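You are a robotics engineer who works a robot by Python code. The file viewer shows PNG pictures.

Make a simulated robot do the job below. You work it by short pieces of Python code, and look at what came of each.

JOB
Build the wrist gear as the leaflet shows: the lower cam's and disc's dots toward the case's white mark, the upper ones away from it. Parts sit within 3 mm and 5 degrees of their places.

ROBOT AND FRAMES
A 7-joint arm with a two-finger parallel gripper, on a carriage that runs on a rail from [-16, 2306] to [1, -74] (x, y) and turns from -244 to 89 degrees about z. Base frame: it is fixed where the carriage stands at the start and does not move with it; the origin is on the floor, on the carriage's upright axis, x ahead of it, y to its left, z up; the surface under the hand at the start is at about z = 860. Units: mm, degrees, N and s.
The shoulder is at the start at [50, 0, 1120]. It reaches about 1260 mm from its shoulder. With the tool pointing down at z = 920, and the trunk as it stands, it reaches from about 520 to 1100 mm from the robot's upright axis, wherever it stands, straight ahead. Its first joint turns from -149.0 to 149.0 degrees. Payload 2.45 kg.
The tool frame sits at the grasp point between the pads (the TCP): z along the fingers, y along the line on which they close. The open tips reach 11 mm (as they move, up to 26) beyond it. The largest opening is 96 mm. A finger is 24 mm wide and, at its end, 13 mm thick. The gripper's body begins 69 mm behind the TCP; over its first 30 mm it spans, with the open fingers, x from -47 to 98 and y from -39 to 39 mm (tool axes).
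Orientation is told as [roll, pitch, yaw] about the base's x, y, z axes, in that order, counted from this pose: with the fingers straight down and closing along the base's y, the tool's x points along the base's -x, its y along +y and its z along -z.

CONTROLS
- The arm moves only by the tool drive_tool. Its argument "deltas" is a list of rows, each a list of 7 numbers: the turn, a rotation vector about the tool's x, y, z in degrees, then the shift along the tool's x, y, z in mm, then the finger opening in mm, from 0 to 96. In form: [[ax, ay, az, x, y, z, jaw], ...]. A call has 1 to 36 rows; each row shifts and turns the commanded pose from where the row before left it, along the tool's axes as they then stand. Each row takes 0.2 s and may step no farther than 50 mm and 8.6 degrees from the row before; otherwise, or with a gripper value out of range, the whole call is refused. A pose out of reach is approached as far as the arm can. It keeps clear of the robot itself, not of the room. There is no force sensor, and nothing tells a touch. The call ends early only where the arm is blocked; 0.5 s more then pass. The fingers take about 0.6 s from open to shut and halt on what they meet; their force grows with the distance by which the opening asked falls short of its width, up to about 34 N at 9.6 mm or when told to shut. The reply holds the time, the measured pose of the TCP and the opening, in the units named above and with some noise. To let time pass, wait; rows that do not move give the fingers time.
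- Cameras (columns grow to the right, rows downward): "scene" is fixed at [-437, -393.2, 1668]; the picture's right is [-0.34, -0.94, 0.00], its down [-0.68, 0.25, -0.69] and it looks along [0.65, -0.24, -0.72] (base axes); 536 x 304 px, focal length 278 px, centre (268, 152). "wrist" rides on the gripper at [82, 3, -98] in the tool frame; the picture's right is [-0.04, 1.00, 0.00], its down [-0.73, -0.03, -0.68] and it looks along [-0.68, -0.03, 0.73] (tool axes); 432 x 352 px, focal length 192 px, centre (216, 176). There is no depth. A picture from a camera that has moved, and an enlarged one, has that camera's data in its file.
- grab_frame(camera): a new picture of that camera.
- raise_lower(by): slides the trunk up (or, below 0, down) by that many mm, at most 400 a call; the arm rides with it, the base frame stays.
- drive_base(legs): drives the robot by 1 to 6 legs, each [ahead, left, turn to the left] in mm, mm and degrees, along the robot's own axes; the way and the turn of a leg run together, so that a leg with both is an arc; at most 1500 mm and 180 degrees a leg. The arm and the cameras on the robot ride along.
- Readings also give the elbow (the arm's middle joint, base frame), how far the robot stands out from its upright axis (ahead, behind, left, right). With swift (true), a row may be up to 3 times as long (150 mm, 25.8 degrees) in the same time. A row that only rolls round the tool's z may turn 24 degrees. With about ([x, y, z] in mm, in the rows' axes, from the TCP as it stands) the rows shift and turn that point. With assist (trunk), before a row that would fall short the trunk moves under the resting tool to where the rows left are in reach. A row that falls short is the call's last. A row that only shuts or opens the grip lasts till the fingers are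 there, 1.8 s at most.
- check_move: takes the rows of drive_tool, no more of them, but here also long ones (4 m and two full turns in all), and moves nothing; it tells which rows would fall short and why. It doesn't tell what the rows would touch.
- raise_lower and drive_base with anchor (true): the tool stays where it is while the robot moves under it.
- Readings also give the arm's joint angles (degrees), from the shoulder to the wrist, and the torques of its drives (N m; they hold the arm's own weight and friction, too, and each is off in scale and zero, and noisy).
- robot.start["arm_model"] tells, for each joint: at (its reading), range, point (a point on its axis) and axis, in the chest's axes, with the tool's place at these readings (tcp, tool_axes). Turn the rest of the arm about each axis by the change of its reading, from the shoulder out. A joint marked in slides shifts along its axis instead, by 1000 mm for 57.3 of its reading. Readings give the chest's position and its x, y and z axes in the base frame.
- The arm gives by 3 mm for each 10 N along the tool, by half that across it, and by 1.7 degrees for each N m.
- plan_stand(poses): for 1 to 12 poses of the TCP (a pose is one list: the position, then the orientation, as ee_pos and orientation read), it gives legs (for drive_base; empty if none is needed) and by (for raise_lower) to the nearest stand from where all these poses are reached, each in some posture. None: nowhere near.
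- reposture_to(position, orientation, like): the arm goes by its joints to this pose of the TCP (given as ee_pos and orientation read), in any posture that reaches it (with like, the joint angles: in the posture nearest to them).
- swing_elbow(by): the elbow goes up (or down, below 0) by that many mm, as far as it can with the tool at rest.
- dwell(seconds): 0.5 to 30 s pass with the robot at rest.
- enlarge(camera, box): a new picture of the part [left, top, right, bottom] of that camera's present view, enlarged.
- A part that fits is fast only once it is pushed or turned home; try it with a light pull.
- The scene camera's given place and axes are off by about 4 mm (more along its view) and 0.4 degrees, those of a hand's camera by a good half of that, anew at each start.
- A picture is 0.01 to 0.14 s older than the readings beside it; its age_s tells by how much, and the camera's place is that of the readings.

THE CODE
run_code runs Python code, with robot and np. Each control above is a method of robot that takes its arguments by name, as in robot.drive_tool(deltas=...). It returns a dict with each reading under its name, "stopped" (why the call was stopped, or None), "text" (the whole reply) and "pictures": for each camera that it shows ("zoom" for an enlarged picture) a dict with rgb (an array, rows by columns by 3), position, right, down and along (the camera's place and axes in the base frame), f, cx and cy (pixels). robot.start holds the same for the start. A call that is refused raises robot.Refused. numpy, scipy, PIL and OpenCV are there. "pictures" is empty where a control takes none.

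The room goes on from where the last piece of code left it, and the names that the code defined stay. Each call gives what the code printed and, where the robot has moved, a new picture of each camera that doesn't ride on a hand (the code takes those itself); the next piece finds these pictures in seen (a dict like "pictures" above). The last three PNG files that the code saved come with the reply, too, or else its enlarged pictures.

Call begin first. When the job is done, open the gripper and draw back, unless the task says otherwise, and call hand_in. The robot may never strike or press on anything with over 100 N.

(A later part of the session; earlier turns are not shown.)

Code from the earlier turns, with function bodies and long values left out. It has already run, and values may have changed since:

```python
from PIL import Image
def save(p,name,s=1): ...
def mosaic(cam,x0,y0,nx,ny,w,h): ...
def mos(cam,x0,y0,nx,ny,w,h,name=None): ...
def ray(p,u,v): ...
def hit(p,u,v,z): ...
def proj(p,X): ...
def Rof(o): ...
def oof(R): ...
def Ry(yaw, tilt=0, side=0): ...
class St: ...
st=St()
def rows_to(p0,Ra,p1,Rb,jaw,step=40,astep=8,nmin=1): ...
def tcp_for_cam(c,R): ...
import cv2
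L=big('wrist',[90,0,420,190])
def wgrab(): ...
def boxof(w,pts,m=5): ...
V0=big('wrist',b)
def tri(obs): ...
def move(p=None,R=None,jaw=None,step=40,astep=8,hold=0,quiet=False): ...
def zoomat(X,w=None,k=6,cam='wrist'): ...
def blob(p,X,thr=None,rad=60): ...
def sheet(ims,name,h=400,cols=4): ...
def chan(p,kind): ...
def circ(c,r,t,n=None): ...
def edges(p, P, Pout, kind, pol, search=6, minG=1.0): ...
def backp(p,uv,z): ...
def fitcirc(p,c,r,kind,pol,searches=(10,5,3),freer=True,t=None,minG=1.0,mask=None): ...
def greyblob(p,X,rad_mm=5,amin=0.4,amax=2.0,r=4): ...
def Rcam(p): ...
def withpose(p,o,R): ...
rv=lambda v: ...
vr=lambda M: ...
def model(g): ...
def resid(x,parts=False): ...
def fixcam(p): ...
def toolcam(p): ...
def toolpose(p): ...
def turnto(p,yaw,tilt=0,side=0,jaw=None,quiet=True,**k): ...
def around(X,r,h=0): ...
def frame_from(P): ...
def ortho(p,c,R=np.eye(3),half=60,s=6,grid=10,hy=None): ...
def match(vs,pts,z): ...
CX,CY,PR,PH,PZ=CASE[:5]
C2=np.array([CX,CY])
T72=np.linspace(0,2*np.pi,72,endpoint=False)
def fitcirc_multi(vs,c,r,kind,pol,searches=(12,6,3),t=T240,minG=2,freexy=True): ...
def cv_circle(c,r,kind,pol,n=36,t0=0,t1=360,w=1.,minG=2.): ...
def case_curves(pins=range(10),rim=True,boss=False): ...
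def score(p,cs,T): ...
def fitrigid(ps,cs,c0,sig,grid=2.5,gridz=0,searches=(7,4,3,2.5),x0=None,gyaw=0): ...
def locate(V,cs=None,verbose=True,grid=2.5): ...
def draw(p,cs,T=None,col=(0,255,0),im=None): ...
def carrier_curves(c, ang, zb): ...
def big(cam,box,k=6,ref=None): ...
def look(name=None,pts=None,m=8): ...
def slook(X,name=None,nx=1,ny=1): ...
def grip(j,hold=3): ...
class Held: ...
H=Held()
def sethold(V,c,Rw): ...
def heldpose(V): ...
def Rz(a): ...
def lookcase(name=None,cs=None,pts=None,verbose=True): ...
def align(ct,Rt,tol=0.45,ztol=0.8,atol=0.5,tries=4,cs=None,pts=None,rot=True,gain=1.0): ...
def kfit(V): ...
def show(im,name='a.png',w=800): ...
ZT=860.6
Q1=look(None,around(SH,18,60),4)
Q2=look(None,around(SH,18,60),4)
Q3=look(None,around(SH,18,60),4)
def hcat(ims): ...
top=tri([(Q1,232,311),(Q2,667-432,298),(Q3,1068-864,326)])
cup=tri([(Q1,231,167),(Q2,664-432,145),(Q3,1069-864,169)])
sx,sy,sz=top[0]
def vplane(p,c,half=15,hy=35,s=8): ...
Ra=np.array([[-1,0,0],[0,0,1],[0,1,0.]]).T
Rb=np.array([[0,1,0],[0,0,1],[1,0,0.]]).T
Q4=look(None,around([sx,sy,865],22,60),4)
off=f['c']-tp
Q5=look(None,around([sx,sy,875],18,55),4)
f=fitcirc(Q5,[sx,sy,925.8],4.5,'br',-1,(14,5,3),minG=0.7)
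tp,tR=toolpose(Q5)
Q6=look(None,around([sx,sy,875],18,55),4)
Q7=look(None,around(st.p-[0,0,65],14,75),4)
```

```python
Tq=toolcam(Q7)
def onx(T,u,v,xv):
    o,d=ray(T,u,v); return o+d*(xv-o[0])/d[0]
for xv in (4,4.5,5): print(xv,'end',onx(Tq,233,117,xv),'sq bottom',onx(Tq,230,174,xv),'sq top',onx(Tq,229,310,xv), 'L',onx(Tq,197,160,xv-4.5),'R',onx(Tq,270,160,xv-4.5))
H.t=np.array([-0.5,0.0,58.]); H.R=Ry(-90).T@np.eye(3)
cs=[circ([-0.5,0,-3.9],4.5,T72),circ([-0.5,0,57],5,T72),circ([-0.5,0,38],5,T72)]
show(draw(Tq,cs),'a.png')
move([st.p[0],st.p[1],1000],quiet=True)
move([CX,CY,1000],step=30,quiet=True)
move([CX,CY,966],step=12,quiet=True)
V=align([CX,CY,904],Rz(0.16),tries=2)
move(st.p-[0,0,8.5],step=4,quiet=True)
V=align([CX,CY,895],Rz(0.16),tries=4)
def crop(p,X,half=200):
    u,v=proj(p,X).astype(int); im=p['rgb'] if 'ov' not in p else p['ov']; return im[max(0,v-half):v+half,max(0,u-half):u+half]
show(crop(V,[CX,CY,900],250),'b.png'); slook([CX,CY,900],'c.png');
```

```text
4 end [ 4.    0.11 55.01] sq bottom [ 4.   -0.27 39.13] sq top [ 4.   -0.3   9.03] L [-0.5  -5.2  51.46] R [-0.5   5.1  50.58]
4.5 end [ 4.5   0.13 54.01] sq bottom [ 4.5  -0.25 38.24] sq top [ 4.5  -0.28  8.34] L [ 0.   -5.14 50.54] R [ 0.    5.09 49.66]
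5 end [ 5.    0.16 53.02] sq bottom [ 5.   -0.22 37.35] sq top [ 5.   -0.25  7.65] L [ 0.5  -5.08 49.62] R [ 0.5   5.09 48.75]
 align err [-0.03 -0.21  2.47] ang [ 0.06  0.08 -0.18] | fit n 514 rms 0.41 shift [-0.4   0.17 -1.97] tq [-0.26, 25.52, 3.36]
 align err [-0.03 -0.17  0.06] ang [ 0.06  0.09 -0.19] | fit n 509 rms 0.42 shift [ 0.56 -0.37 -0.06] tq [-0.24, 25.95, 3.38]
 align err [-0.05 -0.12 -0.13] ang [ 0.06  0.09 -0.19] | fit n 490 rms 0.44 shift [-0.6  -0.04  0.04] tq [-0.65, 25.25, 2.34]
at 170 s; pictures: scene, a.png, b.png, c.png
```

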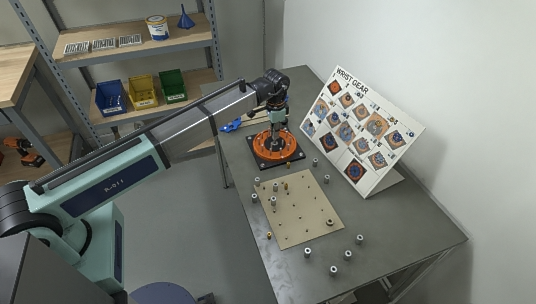

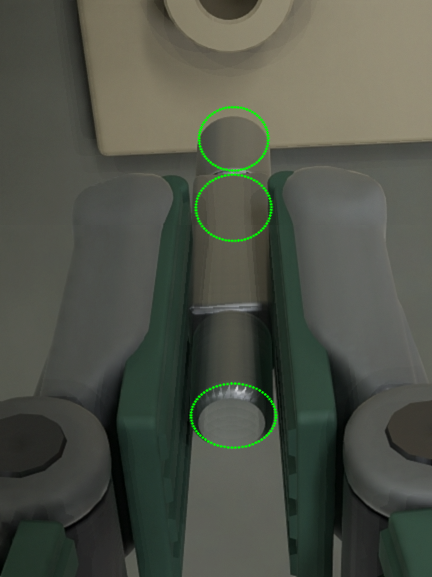

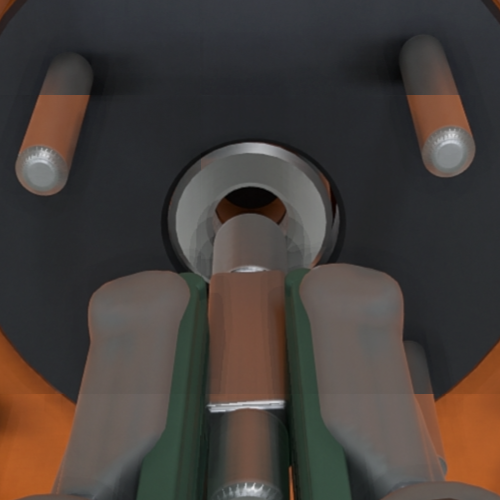

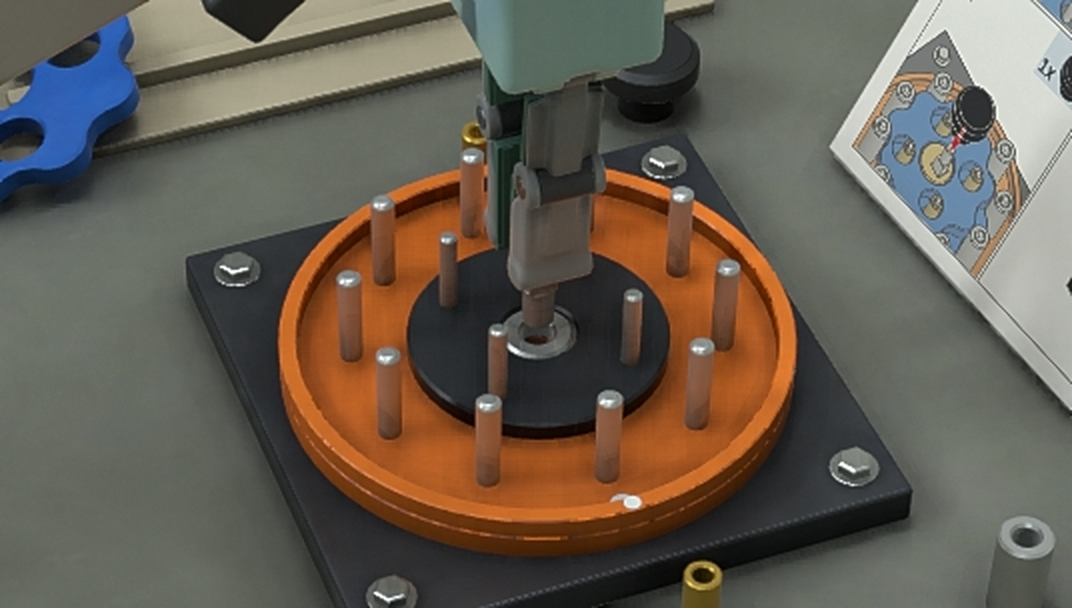

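```python
def patchshift(A,B,X,half=40):
    # shift in px of the patch around tool-frame point X between two looks
    out=[]
    for V_,m in ((A,0),(B,30)):
        u,v=proj(toolcam(V_),X); out.append(cv2.getRectSubPix(V_['rgb'].mean(2).astype(np.float32),(2*(half+m),2*(half+m)),(u,v)))
    r=cv2.matchTemplate(out[1],out[0],cv2.TM_CCOEFF_NORMED); _,mx,_,loc=cv2.minMaxLoc(r); return np.array(loc)-30,round(mx,2)
Vref=V; ims=[]
for zt in (887,879,874.5):
    c,_=heldpose(V); move(st.p+[CX-c[0],CY-c[1],0]*np.array([.6,.6,0])-[0,0,c[2]-zt],step=2,quiet=True)
    V=align([CX,CY,zt],Rz(0.16),tries=0); print(patchshift(Vref,V,[2,0,3])); ims.append(crop(V,[CX,CY,905],200))
Image.fromarray(hcat(ims)).save('a.png')
```

```text
align err [ 0.21  0.46 -0.16] ang [ 0.01  0.13 -0.18] | fit n 485 rms 0.43 shift [ 1.31  0.17 -0.37] tq [-0.82, 25.44, 1.23]
(array([0, 0]), 0.99)
 align err [-0.03 -0.4  -0.37] ang [ 0.06  0.09 -0.18] | fit n 489 rms 0.46 shift [-0.22  0.25 -0.82] tq [-0.19, 26.25, 2.16]
(array([0, 0]), 0.99)
 align err [ 0.13 -0.41  0.52] ang [ 0.07  0.09 -0.18] | fit n 486 rms 0.46 shift [-0.86  0.09  0.17] tq [-1.05, 25.45, 1.4]
(array([0, 0]), 0.93)
offsets [   0  400  800 1200]
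at 175 s; pictures: scene, a.png
```

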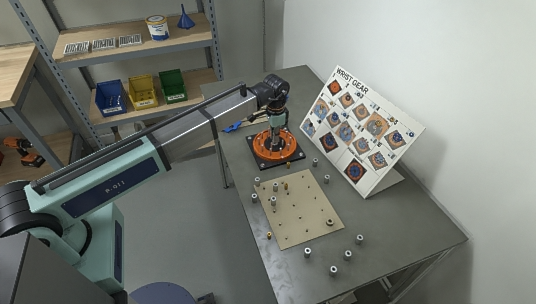

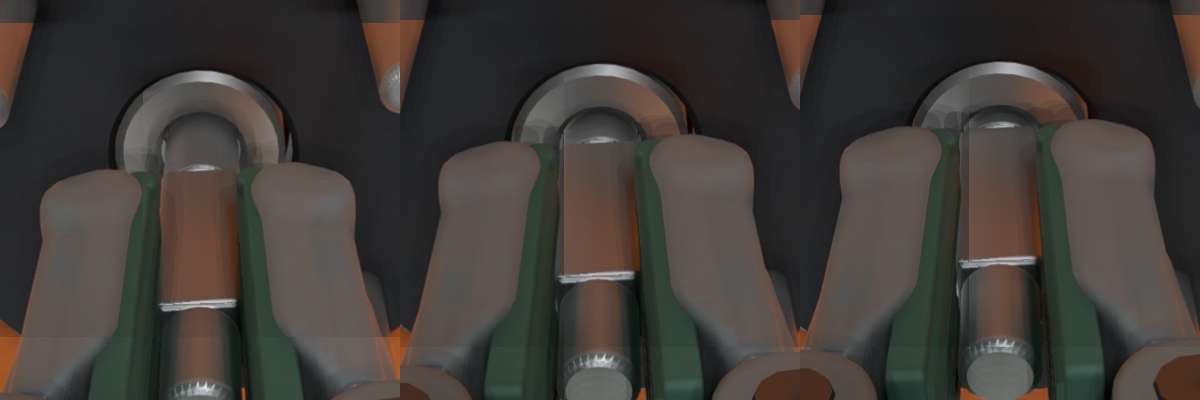

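```python
move(st.p+[0,0.3,-2.2],step=1,quiet=True)
V=align([CX,CY,872.8],Rz(0.16),tries=0); print(patchshift(Vref,V,[2,0,3])); ims=[crop(V,[CX,CY,908],220)]
grip(20,4)
V=lookcase(); ims.append(crop(V,[CX,CY,908],220))
move(st.p+[0,0,40],step=10,quiet=True)
V=lookcase(); ims.append(crop(V,[CX,CY,908],220))
for z in (934,934.5,935): 
    f=fitcirc(V,[CX,CY,z],4.5,'gray',0,(8,4,3),minG=1); print(z,f['c'][:2]-C2,f['r'],f['n'])
Image.fromarray(hcat(ims)).save('a.png'); SHV=V
```

```text
align err [ 0.11 -0.41  0.81] ang [ 0.02  0.08 -0.18] | fit n 480 rms 0.45 shift [-0.04 -0.34 -0.15] tq [-0.85, 24.2, 1.68]
(array([0, 0]), 0.85)
jaw 20 -> 20.2 [306.0, -690.5, 930.8] None
locate: shift [-0.28 -0.12  0.45  0.07  0.03 -0.07] n 481 / 720 rms 0.46 sd [0.05 0.04 0.03]
locate: shift [-0.24  0.61  0.77  0.02 -0.07 -0.06] n 542 / 720 rms 0.40 sd [0.08 0.08 0.05]
934 [-0.   -1.36] 4.664326799118834 62
934.5 [ 0.01 -1.07] 4.637838249196299 60
935 [ 0.03 -0.77] 4.618875660504775 60
offsets [   0  440  880 1320]
at 180 s; pictures: scene, a.png
```

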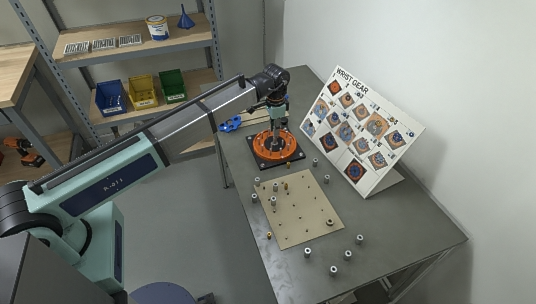

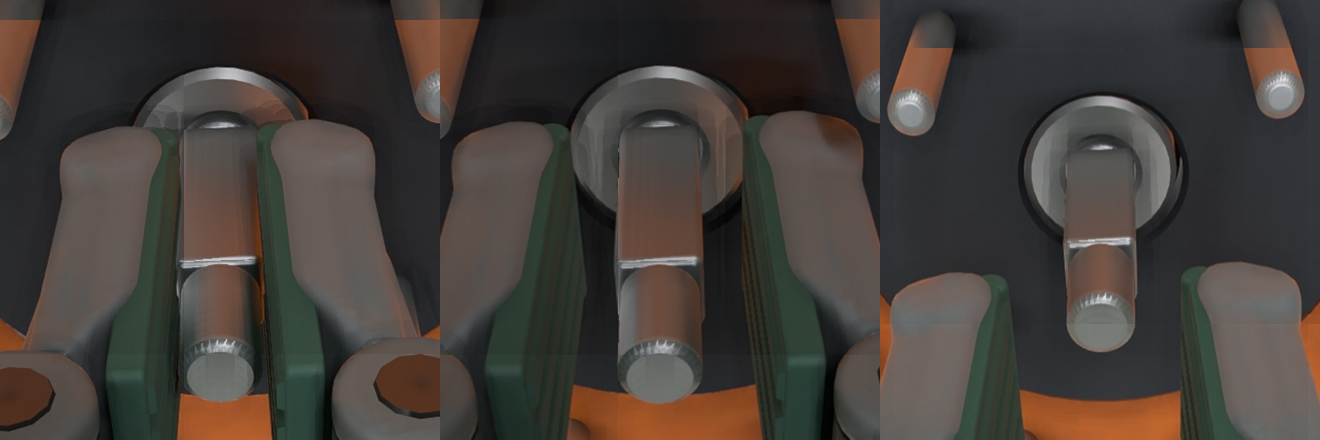

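```python
move([CX+40,CY+20,1060],quiet=True)
sc=robot.grab_frame(camera='scene')['pictures']['scene']
Lf=fixcam(L); h_,w_=L['rgb'].shape[:2]
# top corner at +x: in the flipped leaflet mosaic (95,87); in the scene picture (290+287/6.02, 60+30/6.02)
print('top corner',tri([(Lf,w_-95,h_-87),(sc,290+287/6.02,60+30/6.02)]))
print('table far edge',hit(fixcam(V0['w']) if 'w' in V0 else sc,0,0,860) if False else [hit(sc,*uv,860) for uv in ((306,65),(468,240),(201,84))])
r=robot.drive_base(legs=[[0,-70,0]]); print(r['text'])
```

```text
top corner (array([ 398.98, -981.93, 1126.47]), [np.float64(2.2207648160446705), np.float64(2.2207648160449125)])
table far edge [array([  866.79, -1099.15,   860.  ]), array([ -274.37, -1109.55,   860.  ]), array([ 875.95, -495.21,  860.  ])]
time_s: 182.2
ee_pos: [345.6, -739.4, 1058.2]
orientation: [-0.1, 0.0, -90.1]
opening: 20.2
joint angles: [66.3, 101.9, 8.3, 8.3, -0.1, -102.0, 23.8]
joint torques: [-0.1, 25.31, 7.65, 4.85, -0.15, 0.01, -0.26]
elbow: [308.0, -651.2, 1255.5]
trunk travel left (down, up): [-625.0, 85.0]
robot x, y, heading: [1.2, -71.8, -0.0]
stands out: [394.0, 267.0, 2587.0, 720.0]
chest position: [1.6, -69.4, 1119.2]
chest axes: [[1.0, 0.0, 0.0], [0.0, 1.0, -0.0002], [0.0, 0.0002, 1.0]]
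at 182 s; pictures: scene
```

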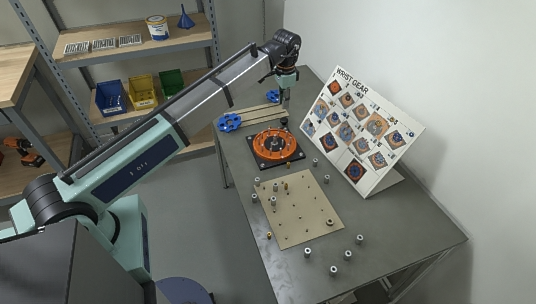

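```python
st.p=st.p+[0.8,-69.5,0]
print(st.p)
r=move([530,-900,1060],Ry(-75),jaw=60); st.yaw=-75; print(r['stands out'],r['elbow'],r['joint angles'])
Sx=slook(st.p+[0,0,170],'a.png',2,2)
G1=look(None,around([485,-986,860],30,10)); show(G1,'b.png'); show(G1['w'],'c.png')
```

```text
[ 345.28 -740.44 1060.  ]
at [ 529.3 -901.1 1056.9] [ -0.1   0.2 -75.3] err [-0.7 -1.1 -3.1] [ 0.17  0.15 -0.3 ] open 60.1 tq [-0.25, 33.72, 5.3, 4.18] t 184.0
[580.0, 267.0, 2587.0, 883.0] [478.2, -815.2, 1256.7] [60.1, 99.1, 14.7, 14.7, 0.0, -99.5, 15.3]
at 185 s; pictures: scene, a.png, b.png, c.png
```

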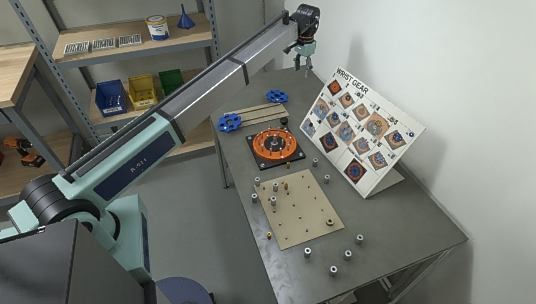

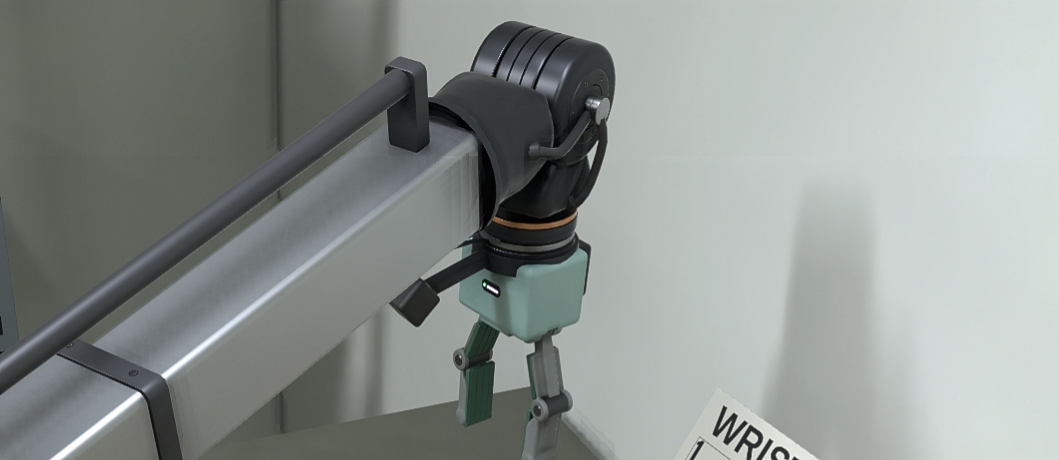

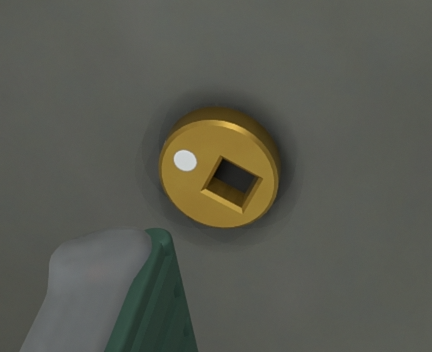

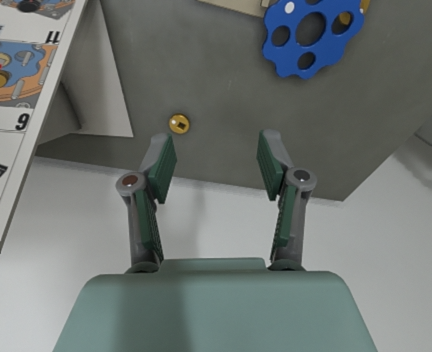

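```python
g=hit(G1,219,173,869); print(g,hit(G1,185,160,869))
turnto([g[0]+25,g[1]+20,975],-110)
G2=look(None,around(g-[0,0,8],20,10))
turnto([g[0]+35,g[1],960],-165)
G3=look(None,around(g-[0,0,8],20,10))
Image.fromarray(hcat([G2['rgb'],G3['rgb']])).save('a.png')
slook(st.p+[-60,0,170],'b.png',2,2);
```

```text
[ 485.25 -981.22  869.  ] [ 476.04 -979.29  869.  ]
offsets [  0 432 864]
at 189 s; pictures: scene, a.png, b.png
```

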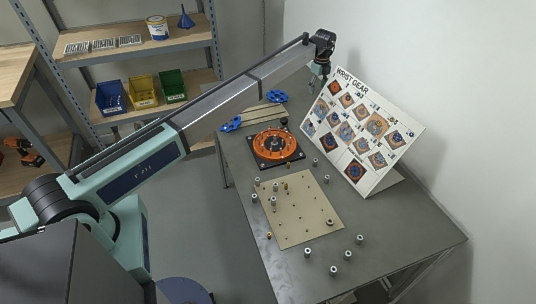

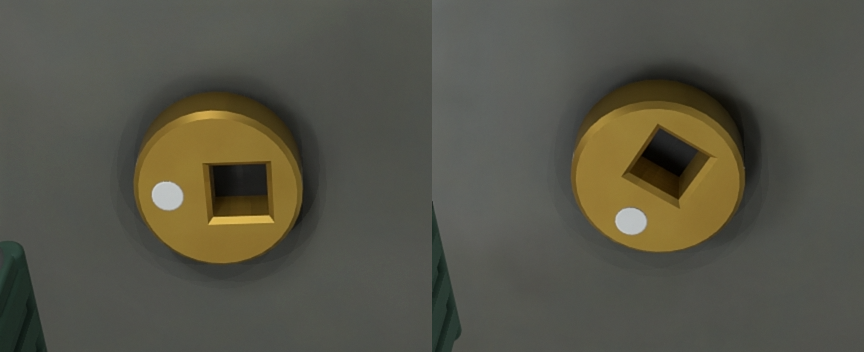

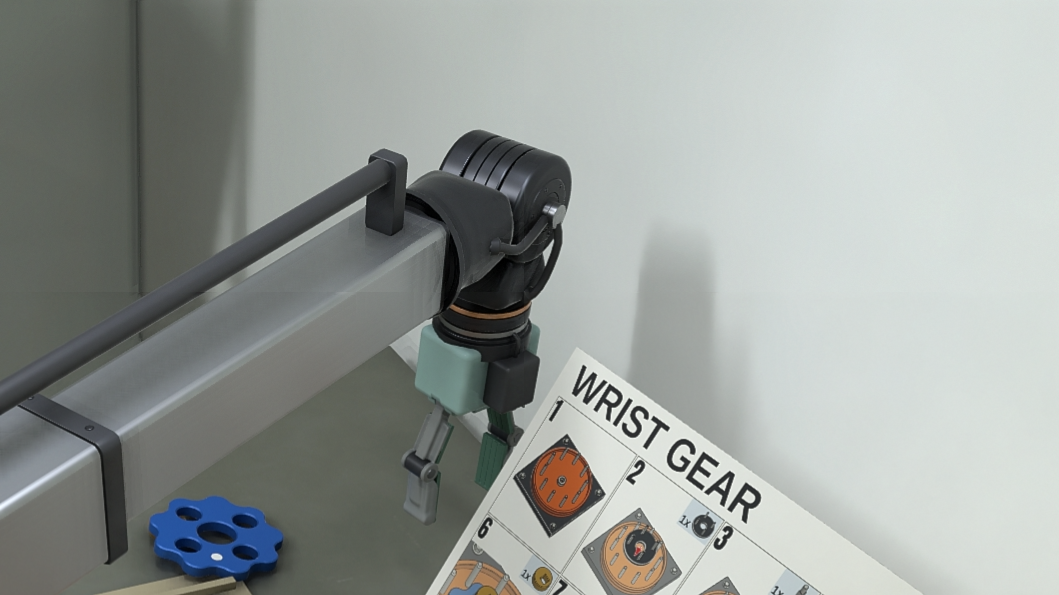

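```python
print('dot',tri([(G1,185,160),(G2,167,196),(G3,631-432,221)]))
Cn=match([G1,G2,G3],[[(221,156),(263,178),(244,214),(201,192)],[(203,163),(271,161),(274,222),(208,225)],[(657-432,124),(716-432,158),(680-432,208),(622-432,176)]],869)
hc=Cn.mean(0); print(hc,[np.linalg.norm(Cn[i]-Cn[i-1]) for i in range(4)])
print(fitcirc_multi([G2,G3],[485.3,-981.2,869],14.3,'gray',0,(5,3),T72))
ang=168
Image.fromarray(np.hstack([ortho(G,[hc[0],hc[1],869.4],Rz(ang),22,16,5) for G in (G2,G3)])).save('a.png')
```

```text
dot (array([ 475.78, -979.55,  867.53]), [np.float64(0.4862077495371635), np.float64(0.8055568465166281), np.float64(0.9265818175729443)])
[ 485.18 -976.16  867.67] [0.62 0.82 0.91]
[ 496.98 -980.52  867.54] [0.46 0.65 0.9 ]
[ 492.8  -992.28  868.05] [0.48 0.87 0.93]
[ 480.58 -988.14  867.63] [0.53 0.97 1.04]
[ 488.88 -984.27  867.72] [np.float64(12.833847120981657), np.float64(12.58850159244779), np.float64(12.486471385421279), np.float64(12.906671480422885)]
(array([ 484.36, -982.74,  865.11,   15.37]), 99, 109)
at 189 s; pictures: a.png
```

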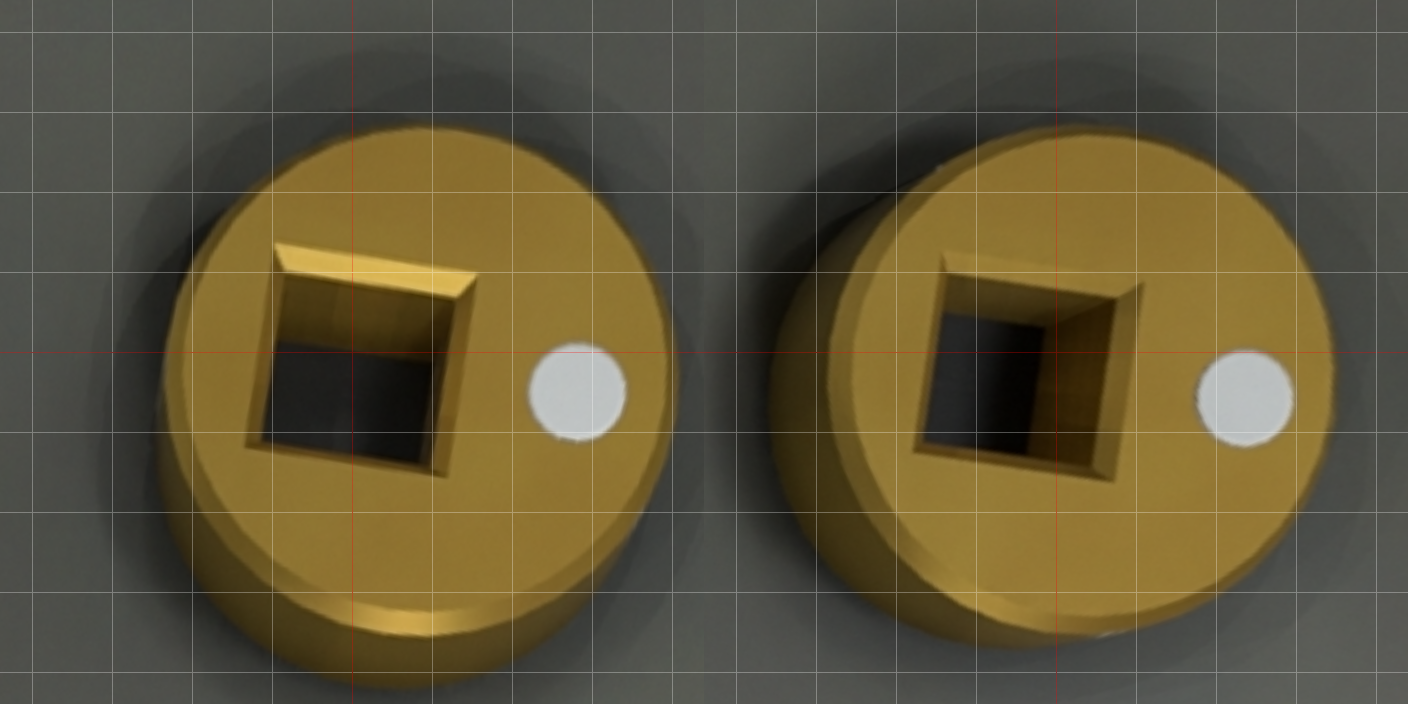

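```python
def cv_line(a,b,out,kind,pol,n=12,w=1.,minG=2.):
    a,b=np.array(a,float),np.array(b,float); P=a+np.linspace(0.08,0.92,n)[:,None]*(b-a); return dict(P=P,Q=P+0.3*np.array(out,float),kind=kind,pol=pol,w=w,minG=minG)
def xf(cs,c,R): 
    return [dict(k,P=k['P']@R.T+c,Q=k['Q']@R.T+c) for k in cs]
CAMD=dict(ro=16.,rt=15.,so=6.4,si=5.4,dot=13.6)
def cam_local(d=CAMD):
    cs=[cv_circle([d['dot'],0,8],3.05,'br',-1,28,minG=3),cv_circle([4,0,8],d['rt'],'gray',0,72,minG=1.2),cv_circle([4,0,7],d['ro'],'gray',0,72,minG=1.2)]
    for k in range(4):
        Rk=Rz(90*k); s=d['so']; cs.append(cv_line(Rk@[s,-s,8],Rk@[s,s,8],Rk@[1,0,0],'gray',0,minG=1.2))
        s=d['si']; cs.append(cv_line(Rk@[s,-s,7],Rk@[s,s,7],Rk@[1,0,0],'gray',0,minG=1.2))
    return cs
def fitpart(V,loc,c,Rw,sig,verbose=True,**k):
    cs=xf(loc,np.array(c,float),Rw); F=fitrigid(V,cs,c,sig,**k); F['Rw']=F['R']@Rw; F['cs']=cs
    F['ang']=np.degrees(np.arctan2(F['Rw'][1,0],F['Rw'][0,0]))
    if verbose: print('part',F['c'],'ang %.2f'%F['ang'],'axis tilt',np.degrees(F['Rw'][:2,2]),'n',F['n'],'/',F['N'],'rms %.2f'%F['rms'],'sd',F['sd'])
    return F
def overlay(V,F,half=200,X=None):
    V['ov']=draw(V,F['cs'],F['T']); im=crop(V,F['c'] if X is None else X,half); del V['ov']; return im
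ims=[]
for G in (G2,G3):
    F=fitpart(G,cam_local(),[hc[0],hc[1],ZT],Rz(159.5),[2,2,.8,.2,.2,3],searches=(4,3,2.5)); ims.append(overlay(G,F,150))
cam1=F['c']+F['Rw']@[4,0,0]; print(cam1)
turnto([cam1[0],cam1[1],935],159.5-270,jaw=48,step=20)
G4=look(None,around([*cam1[:2],ZT],22,10))
F=fitpart(G4,cam_local(),F['c'],F['Rw'],[2,2,.8,.2,.2,3],searches=(4,3,2.5)); ims.append(overlay(G4,F,170))
tp,tR=toolpose(G4); print('cam centre rel tcp',F['c']+F['Rw']@[4,0,0]-tp,tp-st.p)
Image.fromarray(hcat(ims)).save('a.png'); slook(st.p+[-40,0,170],'b.png');
```

```text
part [ 488.74 -983.08  862.47] ang 159.70 axis tilt [0.03 0.04] n 225 / 268 rms 0.28 sd [0.1  0.16 0.33 0.18 0.19 0.35]
part [ 490.78 -983.74  861.46] ang 159.50 axis tilt [ 0.02 -0.01] n 222 / 268 rms 0.25 sd [0.2  0.05 0.32 0.18 0.18 0.31]
[ 487.03 -982.34  861.46]
part [ 490.11 -984.58  863.09] ang 159.74 axis tilt [0.05 0.02] n 234 / 268 rms 0.25 sd [0.06 0.11 0.22 0.18 0.18 0.26]
cam centre rel tcp [ -0.93   0.26 -70.21] [ 0.25 -1.12 -1.69]
offsets [  0 300 600 940]
at 191 s; pictures: scene, a.png, b.png
```

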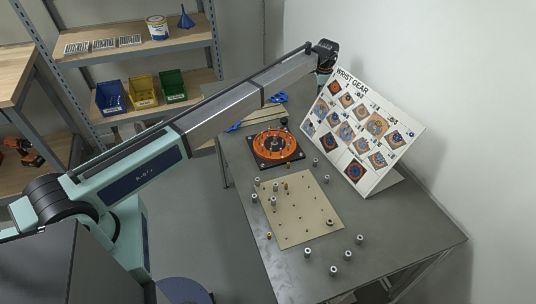

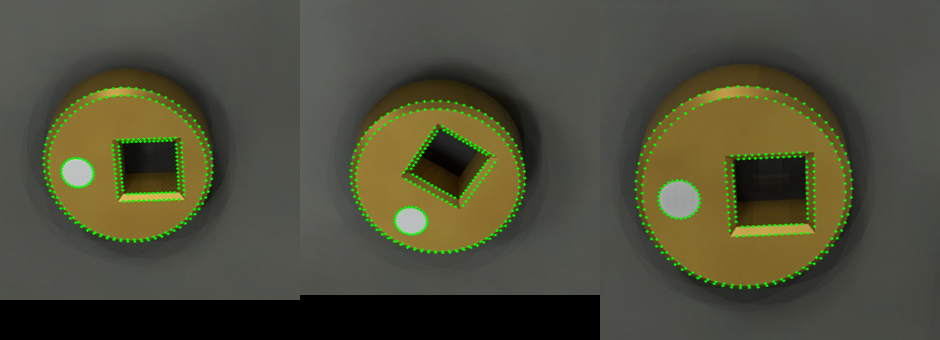

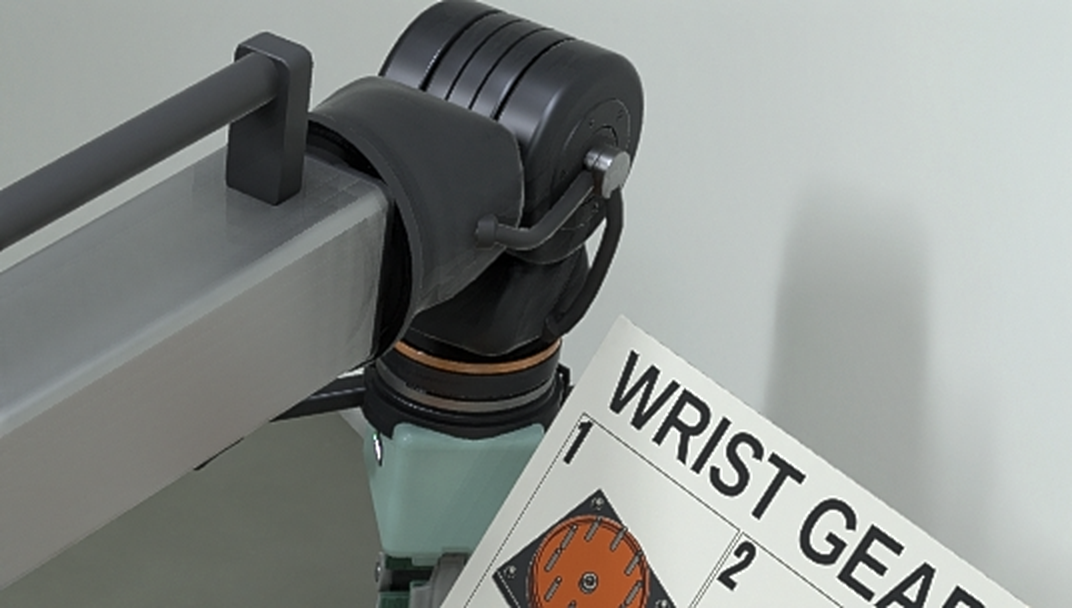

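```python
Sx=slook(st.p+[-40,0,170]); 
j1=np.radians(G4['j'][0]); wc=G4['ee']+[0,0,216.6]; ax=np.array([-np.sin(j1),-np.cos(j1),0]); fw=np.array([np.cos(j1),-np.sin(j1),0])
ss=np.arange(0,90,.5); d=np.linalg.norm(proj(Sx,wc+ss[:,None]*ax)-[310,86],axis=1); print('stud end at',ss[d.argmin()],d.min())
corner=np.array([399,-982,1126.5]); print('corner px',proj(Sx,corner)*2,'side',(corner-wc)@ax,'along',(corner-wc)@fw)
# thickness: near lower edge
cc=F['c']+F['Rw']@[4,0,0]; a0=np.degrees(np.arctan2(*(G4['position']-cc)[1::-1]))
t=np.radians(np.linspace(a0-50,a0+50,30))
for dz in (-2,-1,0,1,2):
    q,nn,G,ok=edges(G4,circ(cc+[0,0,dz],16,t),circ(cc+[0,0,dz],16.3,t),'yel',-1,8,1)
    print(dz,np.median(((q-proj(G4,circ(cc+[0,0,dz],16,t)))*nn).sum(1)[ok]),ok.sum())
```

```text
stud end at 48.0 1.6439895833076439
corner px [618.39 312.97] side 78.87466969132747 along -38.3448364331364
-2 -2.425699952989067 30
-1 0.009814778808506968 30
0 2.3754536546759484 30
1 4.660216808317688 30
2 6.351630365008426 22
at 191 s; pictures: 956_zoom.png
```

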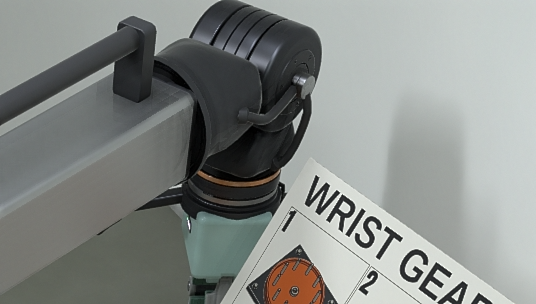

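```python
def cam_local(d=CAMD):
    cs=[cv_circle([d['dot'],0,10],3.05,'br',-1,28,minG=3),cv_circle([4,0,10],d['rt'],'gray',0,72,minG=1.2),cv_circle([4,0,9],d['ro'],'gray',0,72,minG=1.2)]
    for k in range(4):
        Rk=Rz(90*k); s=d['so']; cs.append(cv_line(Rk@[s,-s,10],Rk@[s,s,10],Rk@[1,0,0],'gray',0,minG=1.2))
        s=d['si']; cs.append(cv_line(Rk@[s,-s,9],Rk@[s,s,9],Rk@[1,0,0],'gray',0,minG=1.2))
    return cs
cpos=F['c']-[0,0,2]; cR=F['Rw']
off=cpos+cR@[4,0,0]-tp
move(st.p+[off[0],off[1],off[2]+36],step=10,jaw=44)
G5=look(None,around([*cam1[:2],ZT],26,12))
F=fitpart(G5,cam_local(),cpos,cR,[2,2,1.5,.2,.2,3],searches=(4,3,2.5),gridz=1); tp,tR=toolpose(G5); off=F['c']+F['Rw']@[4,0,0]-tp; print(off)
move(st.p+[off[0],off[1],off[2]+28],step=3)
G6=look(None,around([*cam1[:2],ZT],26,12))
F=fitpart(G6,cam_local(),F['c'],F['Rw'],[2,2,1.5,.2,.2,3],searches=(4,3,2.5),gridz=1); tp,tR=toolpose(G6); off=F['c']+F['Rw']@[4,0,0]-tp; print(off)
show(overlay(G6,F,260))
```

```text
at [ 486.6 -982.9  897.3] [  -0.2    0.1 -110.5] err [ 0.49 -0.82 -1.49] [0.16 0.15 0.  ] open 43.8 tq [-0.26, 34.41, -0.62, -1.42] t 192.4
part [ 490.01 -983.84  860.65] ang 159.71 axis tilt [0.04 0.04] n 227 / 268 rms 0.31 sd [0.06 0.11 0.16 0.16 0.16 0.25]
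[ -0.44   0.29 -35.36]
at [ 486.3 -981.9  889.3] [  -0.2    0.1 -110.5] err [ 0.63 -0.11 -2.12] [0.16 0.15 0.  ] open 43.8 tq [-0.83, 34.94, -0.6, -1.56] t 193.9
part [ 490.09 -983.73  860.95] ang 159.73 axis tilt [0.05 0.01] n 228 / 268 rms 0.36 sd [0.06 0.11 0.15 0.16 0.16 0.26]
[  0.52  -0.09 -28.82]
at 194 s; pictures: scene, a.png
```

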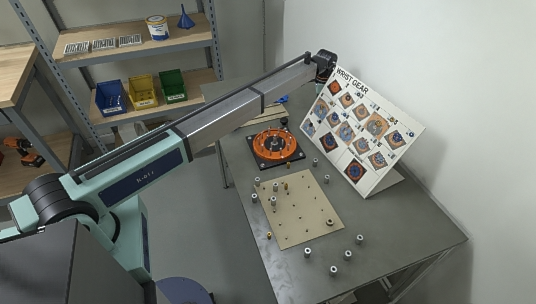

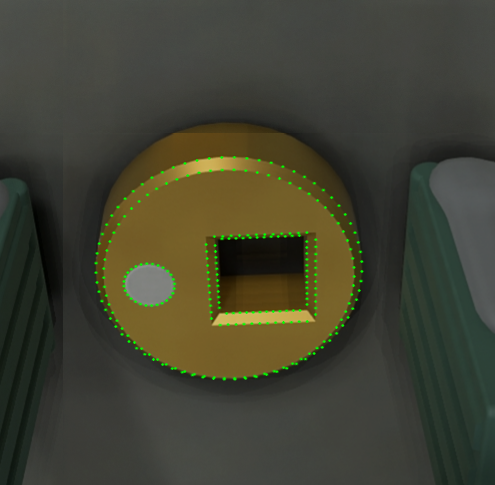

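```python
move(st.p-[0,0,0.8],quiet=True)
grip(36); grip(23)
sethold(G6,F['c'],F['Rw'])
move(st.p+[0,0,12],step=6,quiet=True); move(st.p+[8,0,50],step=20,quiet=True); move(st.p+[20,30,60],quiet=True)
def refit(loc,pts_r=28,h=12,sig=[2,2,2,3,3,3],V=None,update=True,**k):
    if V is None:
        c=st.p+st.R@H.t; V=look(None,around(c,pts_r,h))
    c,Rw=heldpose(V); k.setdefault('searches',(4,3,2.5)); F=fitpart(V,loc,c,Rw,sig,verbose=False,**k)
    print('in hand: change',F['a'],'n',F['n'],'/',F['N'],'rms %.2f'%F['rms'],'sd',F['sd'])
    if update: sethold(V,F['c'],F['Rw'])
    return V,F
V,F=refit(cam_local(),gridz=1); show(overlay(V,F,260))
```

```text
jaw 36 -> 36.1 [485.6, -982.9, 888.7] None
jaw 23 -> 32.0 [485.6, -982.9, 888.8] None
held at [ 0.15  4.63 28.8 ] tilt [] axis [-0. -0. -1.]
in hand: change [-0.72  0.26  0.94 -0.17 -0.07  0.01] n 218 / 268 rms 0.37 sd [0.08 0.16 0.2  0.25 0.27 0.28]
held at [ 0.14  3.86 27.86] tilt [] axis [ 0.   -0.01 -1.  ]
at 201 s; pictures: scene, a.png
```

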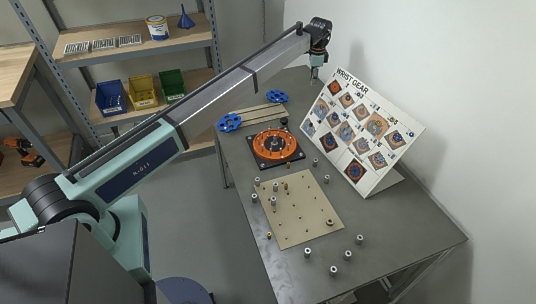

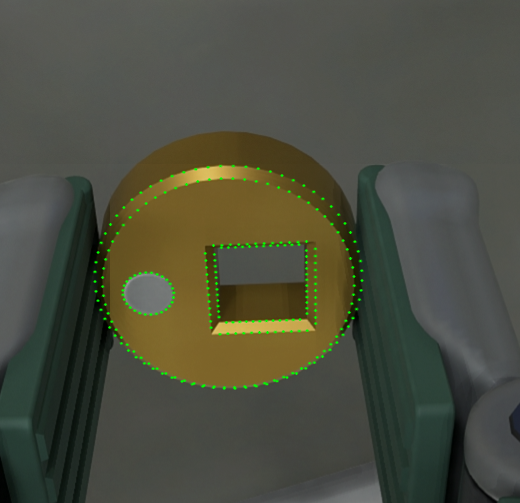

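```python
def tcp_for(ct,Rt):
    R=Rt@H.R.T; return np.array(ct,float)-R@H.t,R
def yaw_of(R): return oof(R)[2]
MK=180.16
move([470,-830,1030],quiet=True)
p_,R_=tcp_for([CX,CY,975],Rz(MK)); print(p_,oof(R_))
move(p_,R_,step=30,quiet=True); st.yaw=yaw_of(R_)
move(st.p-[0,0,27],step=10,quiet=True)
V=align([CX,CY,946],Rz(MK),tries=2)
move(st.p-[0,0,7],step=3,quiet=True)
V=align([CX,CY,939],Rz(MK),tries=4)
show(crop(V,[CX,CY,935],260),'a.png'); slook([CX,CY,920],'b.png');
```

```text
[ 300.77 -691.12 1002.88] [ -0.32   0.11 -90.16]
 align err [-0.28  0.27  0.61] ang [ 0.18  0.09 -0.19] | fit n 530 rms 0.40 shift [ 1.55 -0.7   0.99] tq [-0.16, 23.82, 4.29]
 align err [-0.3   0.31  0.85] ang [ 0.19  0.08 -0.19] | fit n 520 rms 0.41 shift [-0.2   1.38 -0.56] tq [-1.11, 22.87, 3.69]
 align err [-0.3   0.31 -0.35] ang [ 0.19  0.08 -0.19] | fit n 525 rms 0.42 shift [ 0.    0.29 -1.16] tq [-0.31, 23.51, 3.46]
at 208 s; pictures: scene, a.png, b.png
```

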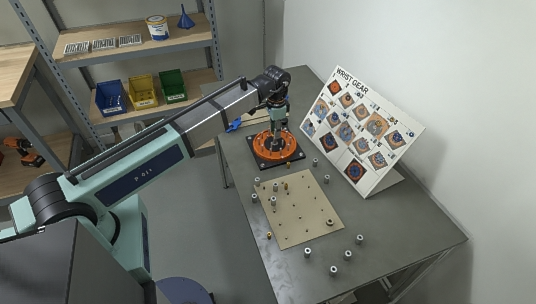

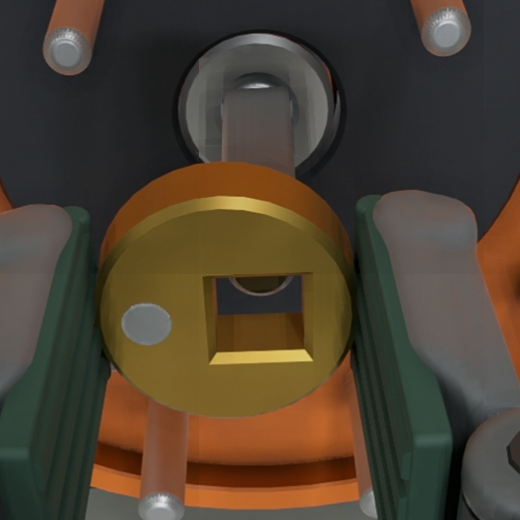

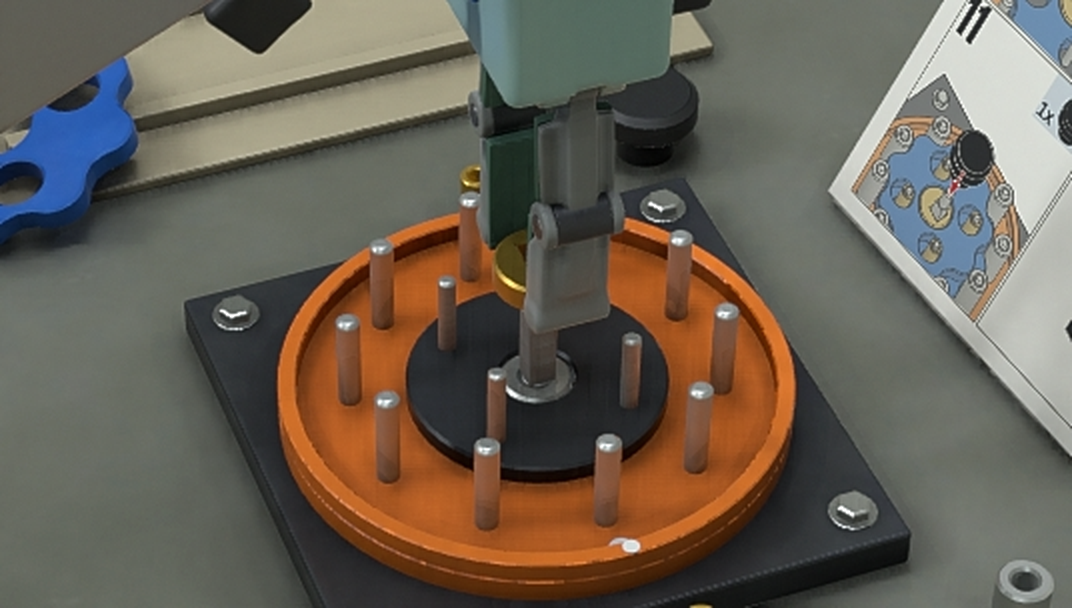

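```python
def descend(V,target,zs,Rt,loc=None,cs=None,pts=None,half=200,lim=0.8,g=0.7,step=2,**k):
    ims=[]
    for zt in zs:
        c,_=heldpose(V); e=np.array([target[0]-c[0],target[1]-c[1]])
        move(st.p+[g*e[0],g*e[1],zt-c[2]],step=step,quiet=True)
        V=align([target[0],target[1],zt],Rt,tries=0,cs=cs,pts=pts); c,_=heldpose(V); ims.append(crop(V,c+[0,0,10],half))
        if loc is not None:
            _,F=refit(loc,V=V,update=False,grid=1,**k)
            if np.linalg.norm(F['a'][:3])>lim or np.linalg.norm(F['a'][3:])>2: print('SHIFTED'); break
    return V,ims
V,ims=descend(V,C2,[932,925,919,908],Rz(MK),cam_local())
show(hcat(ims),w=1400)
```

```text
align err [ 0.46 -0.56  0.15] ang [ 0.19  0.09 -0.19] | fit n 501 rms 0.42 shift [ 0.32 -0.55  0.15] tq [-0.09, 23.11, 2.94]
in hand: change [ 0.01  0.07  0.04  0.16 -0.04 -0.03] n 211 / 268 rms 0.38 sd [0.05 0.18 0.21 0.26 0.28 0.29]
 align err [ 0.51 -0.7  -0.74] ang [ 0.18  0.09 -0.19] | fit n 486 rms 0.41 shift [-0.03  0.28 -1.26] tq [-0.74, 22.94, 2.85]
in hand: change [ 0.01  0.03  0.    0.1  -0.04 -0.06] n 202 / 268 rms 0.40 sd [0.05 0.18 0.21 0.27 0.28 0.29]
 align err [-0.14  0.48 -0.44] ang [ 0.18  0.09 -0.19] | fit n 489 rms 0.46 shift [0.11 0.   0.34] tq [0.01, 23.16, 2.16]
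in hand: change [ 0.06 -0.08 -0.11 -0.09 -0.26  0.09] n 171 / 268 rms 0.40 sd [0.05 0.2  0.23 0.31 0.3  0.31]
 align err [-0.48 -0.76  0.23] ang [ 0.18  0.09 -0.2 ] | fit n 471 rms 0.46 shift [ 0.26 -0.86 -0.63] tq [-0.99, 23.63, 1.71]
in hand: change [ 0.06 -0.09 -0.07 -0.21 -0.27  0.21] n 174 / 268 rms 0.44 sd [0.06 0.2  0.22 0.31 0.31 0.31]
offsets [   0  400  800 1200 1600]
at 214 s; pictures: scene, a.png
```

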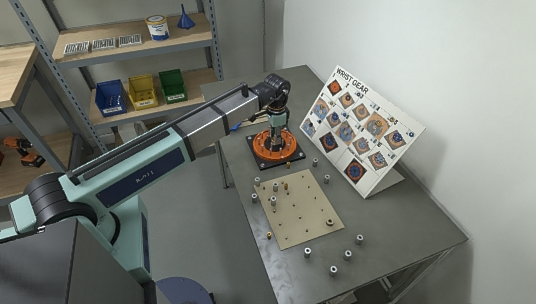

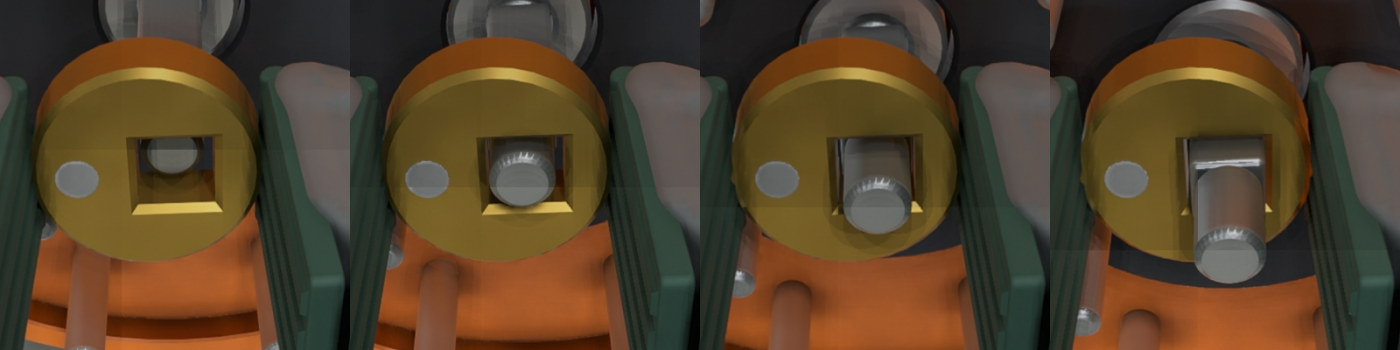

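```python
V,ims=descend(V,C2,[898,892.9],Rz(MK),cam_local(),g=0.5)
grip(39,4)
move(st.p+[0,0,50],step=10,quiet=True)
V=lookcase()
F=fitpart(V,cam_local(),[CX,CY,892.6],Rz(MK),[1,1,1.5,1,1,3],searches=(4,3,2.5),grid=1,gridz=1,gyaw=3); print(F['c']-[CX,CY,892.6])
show(hcat(ims+[overlay(V,F,200)]),w=1200)
```

```text
align err [0.31 0.91 0.64] ang [ 0.14  0.1  -0.2 ] | fit n 464 rms 0.45 shift [ 0.73  0.28 -0.78] tq [-0.34, 22.81, 1.94]
in hand: change [-0.01 -0.35 -0.35 -0.55 -0.06 -0.03] n 171 / 268 rms 0.41 sd [0.05 0.19 0.22 0.32 0.3  0.31]
 align err [-0.04 -0.04 -0.26] ang [ 0.17  0.1  -0.2 ] | fit n 442 rms 0.44 shift [ 0.39 -0.    0.17] tq [-0.7, 23.46, 1.38]
in hand: change [ 0.03 -0.03 -0.03 -0.09 -0.14  0.09] n 177 / 268 rms 0.43 sd [0.06 0.2  0.22 0.32 0.3  0.31]
jaw 39 -> 38.8 [301.4, -692.1, 921.2] None
locate: shift [ 0.3  -0.29 -1.27  0.08  0.12 -0.01] n 525 / 720 rms 0.42 sd [0.09 0.08 0.05]
part [ 304.5  -690.99  892.8 ] ang 179.79 axis tilt [-0.13  0.32] n 194 / 268 rms 0.37 sd [0.07 0.2  0.3  0.43 0.43 0.35]
[ 0.02 -0.05  0.2 ]
offsets [   0  400  800 1200]
at 221 s; pictures: scene, a.png
```

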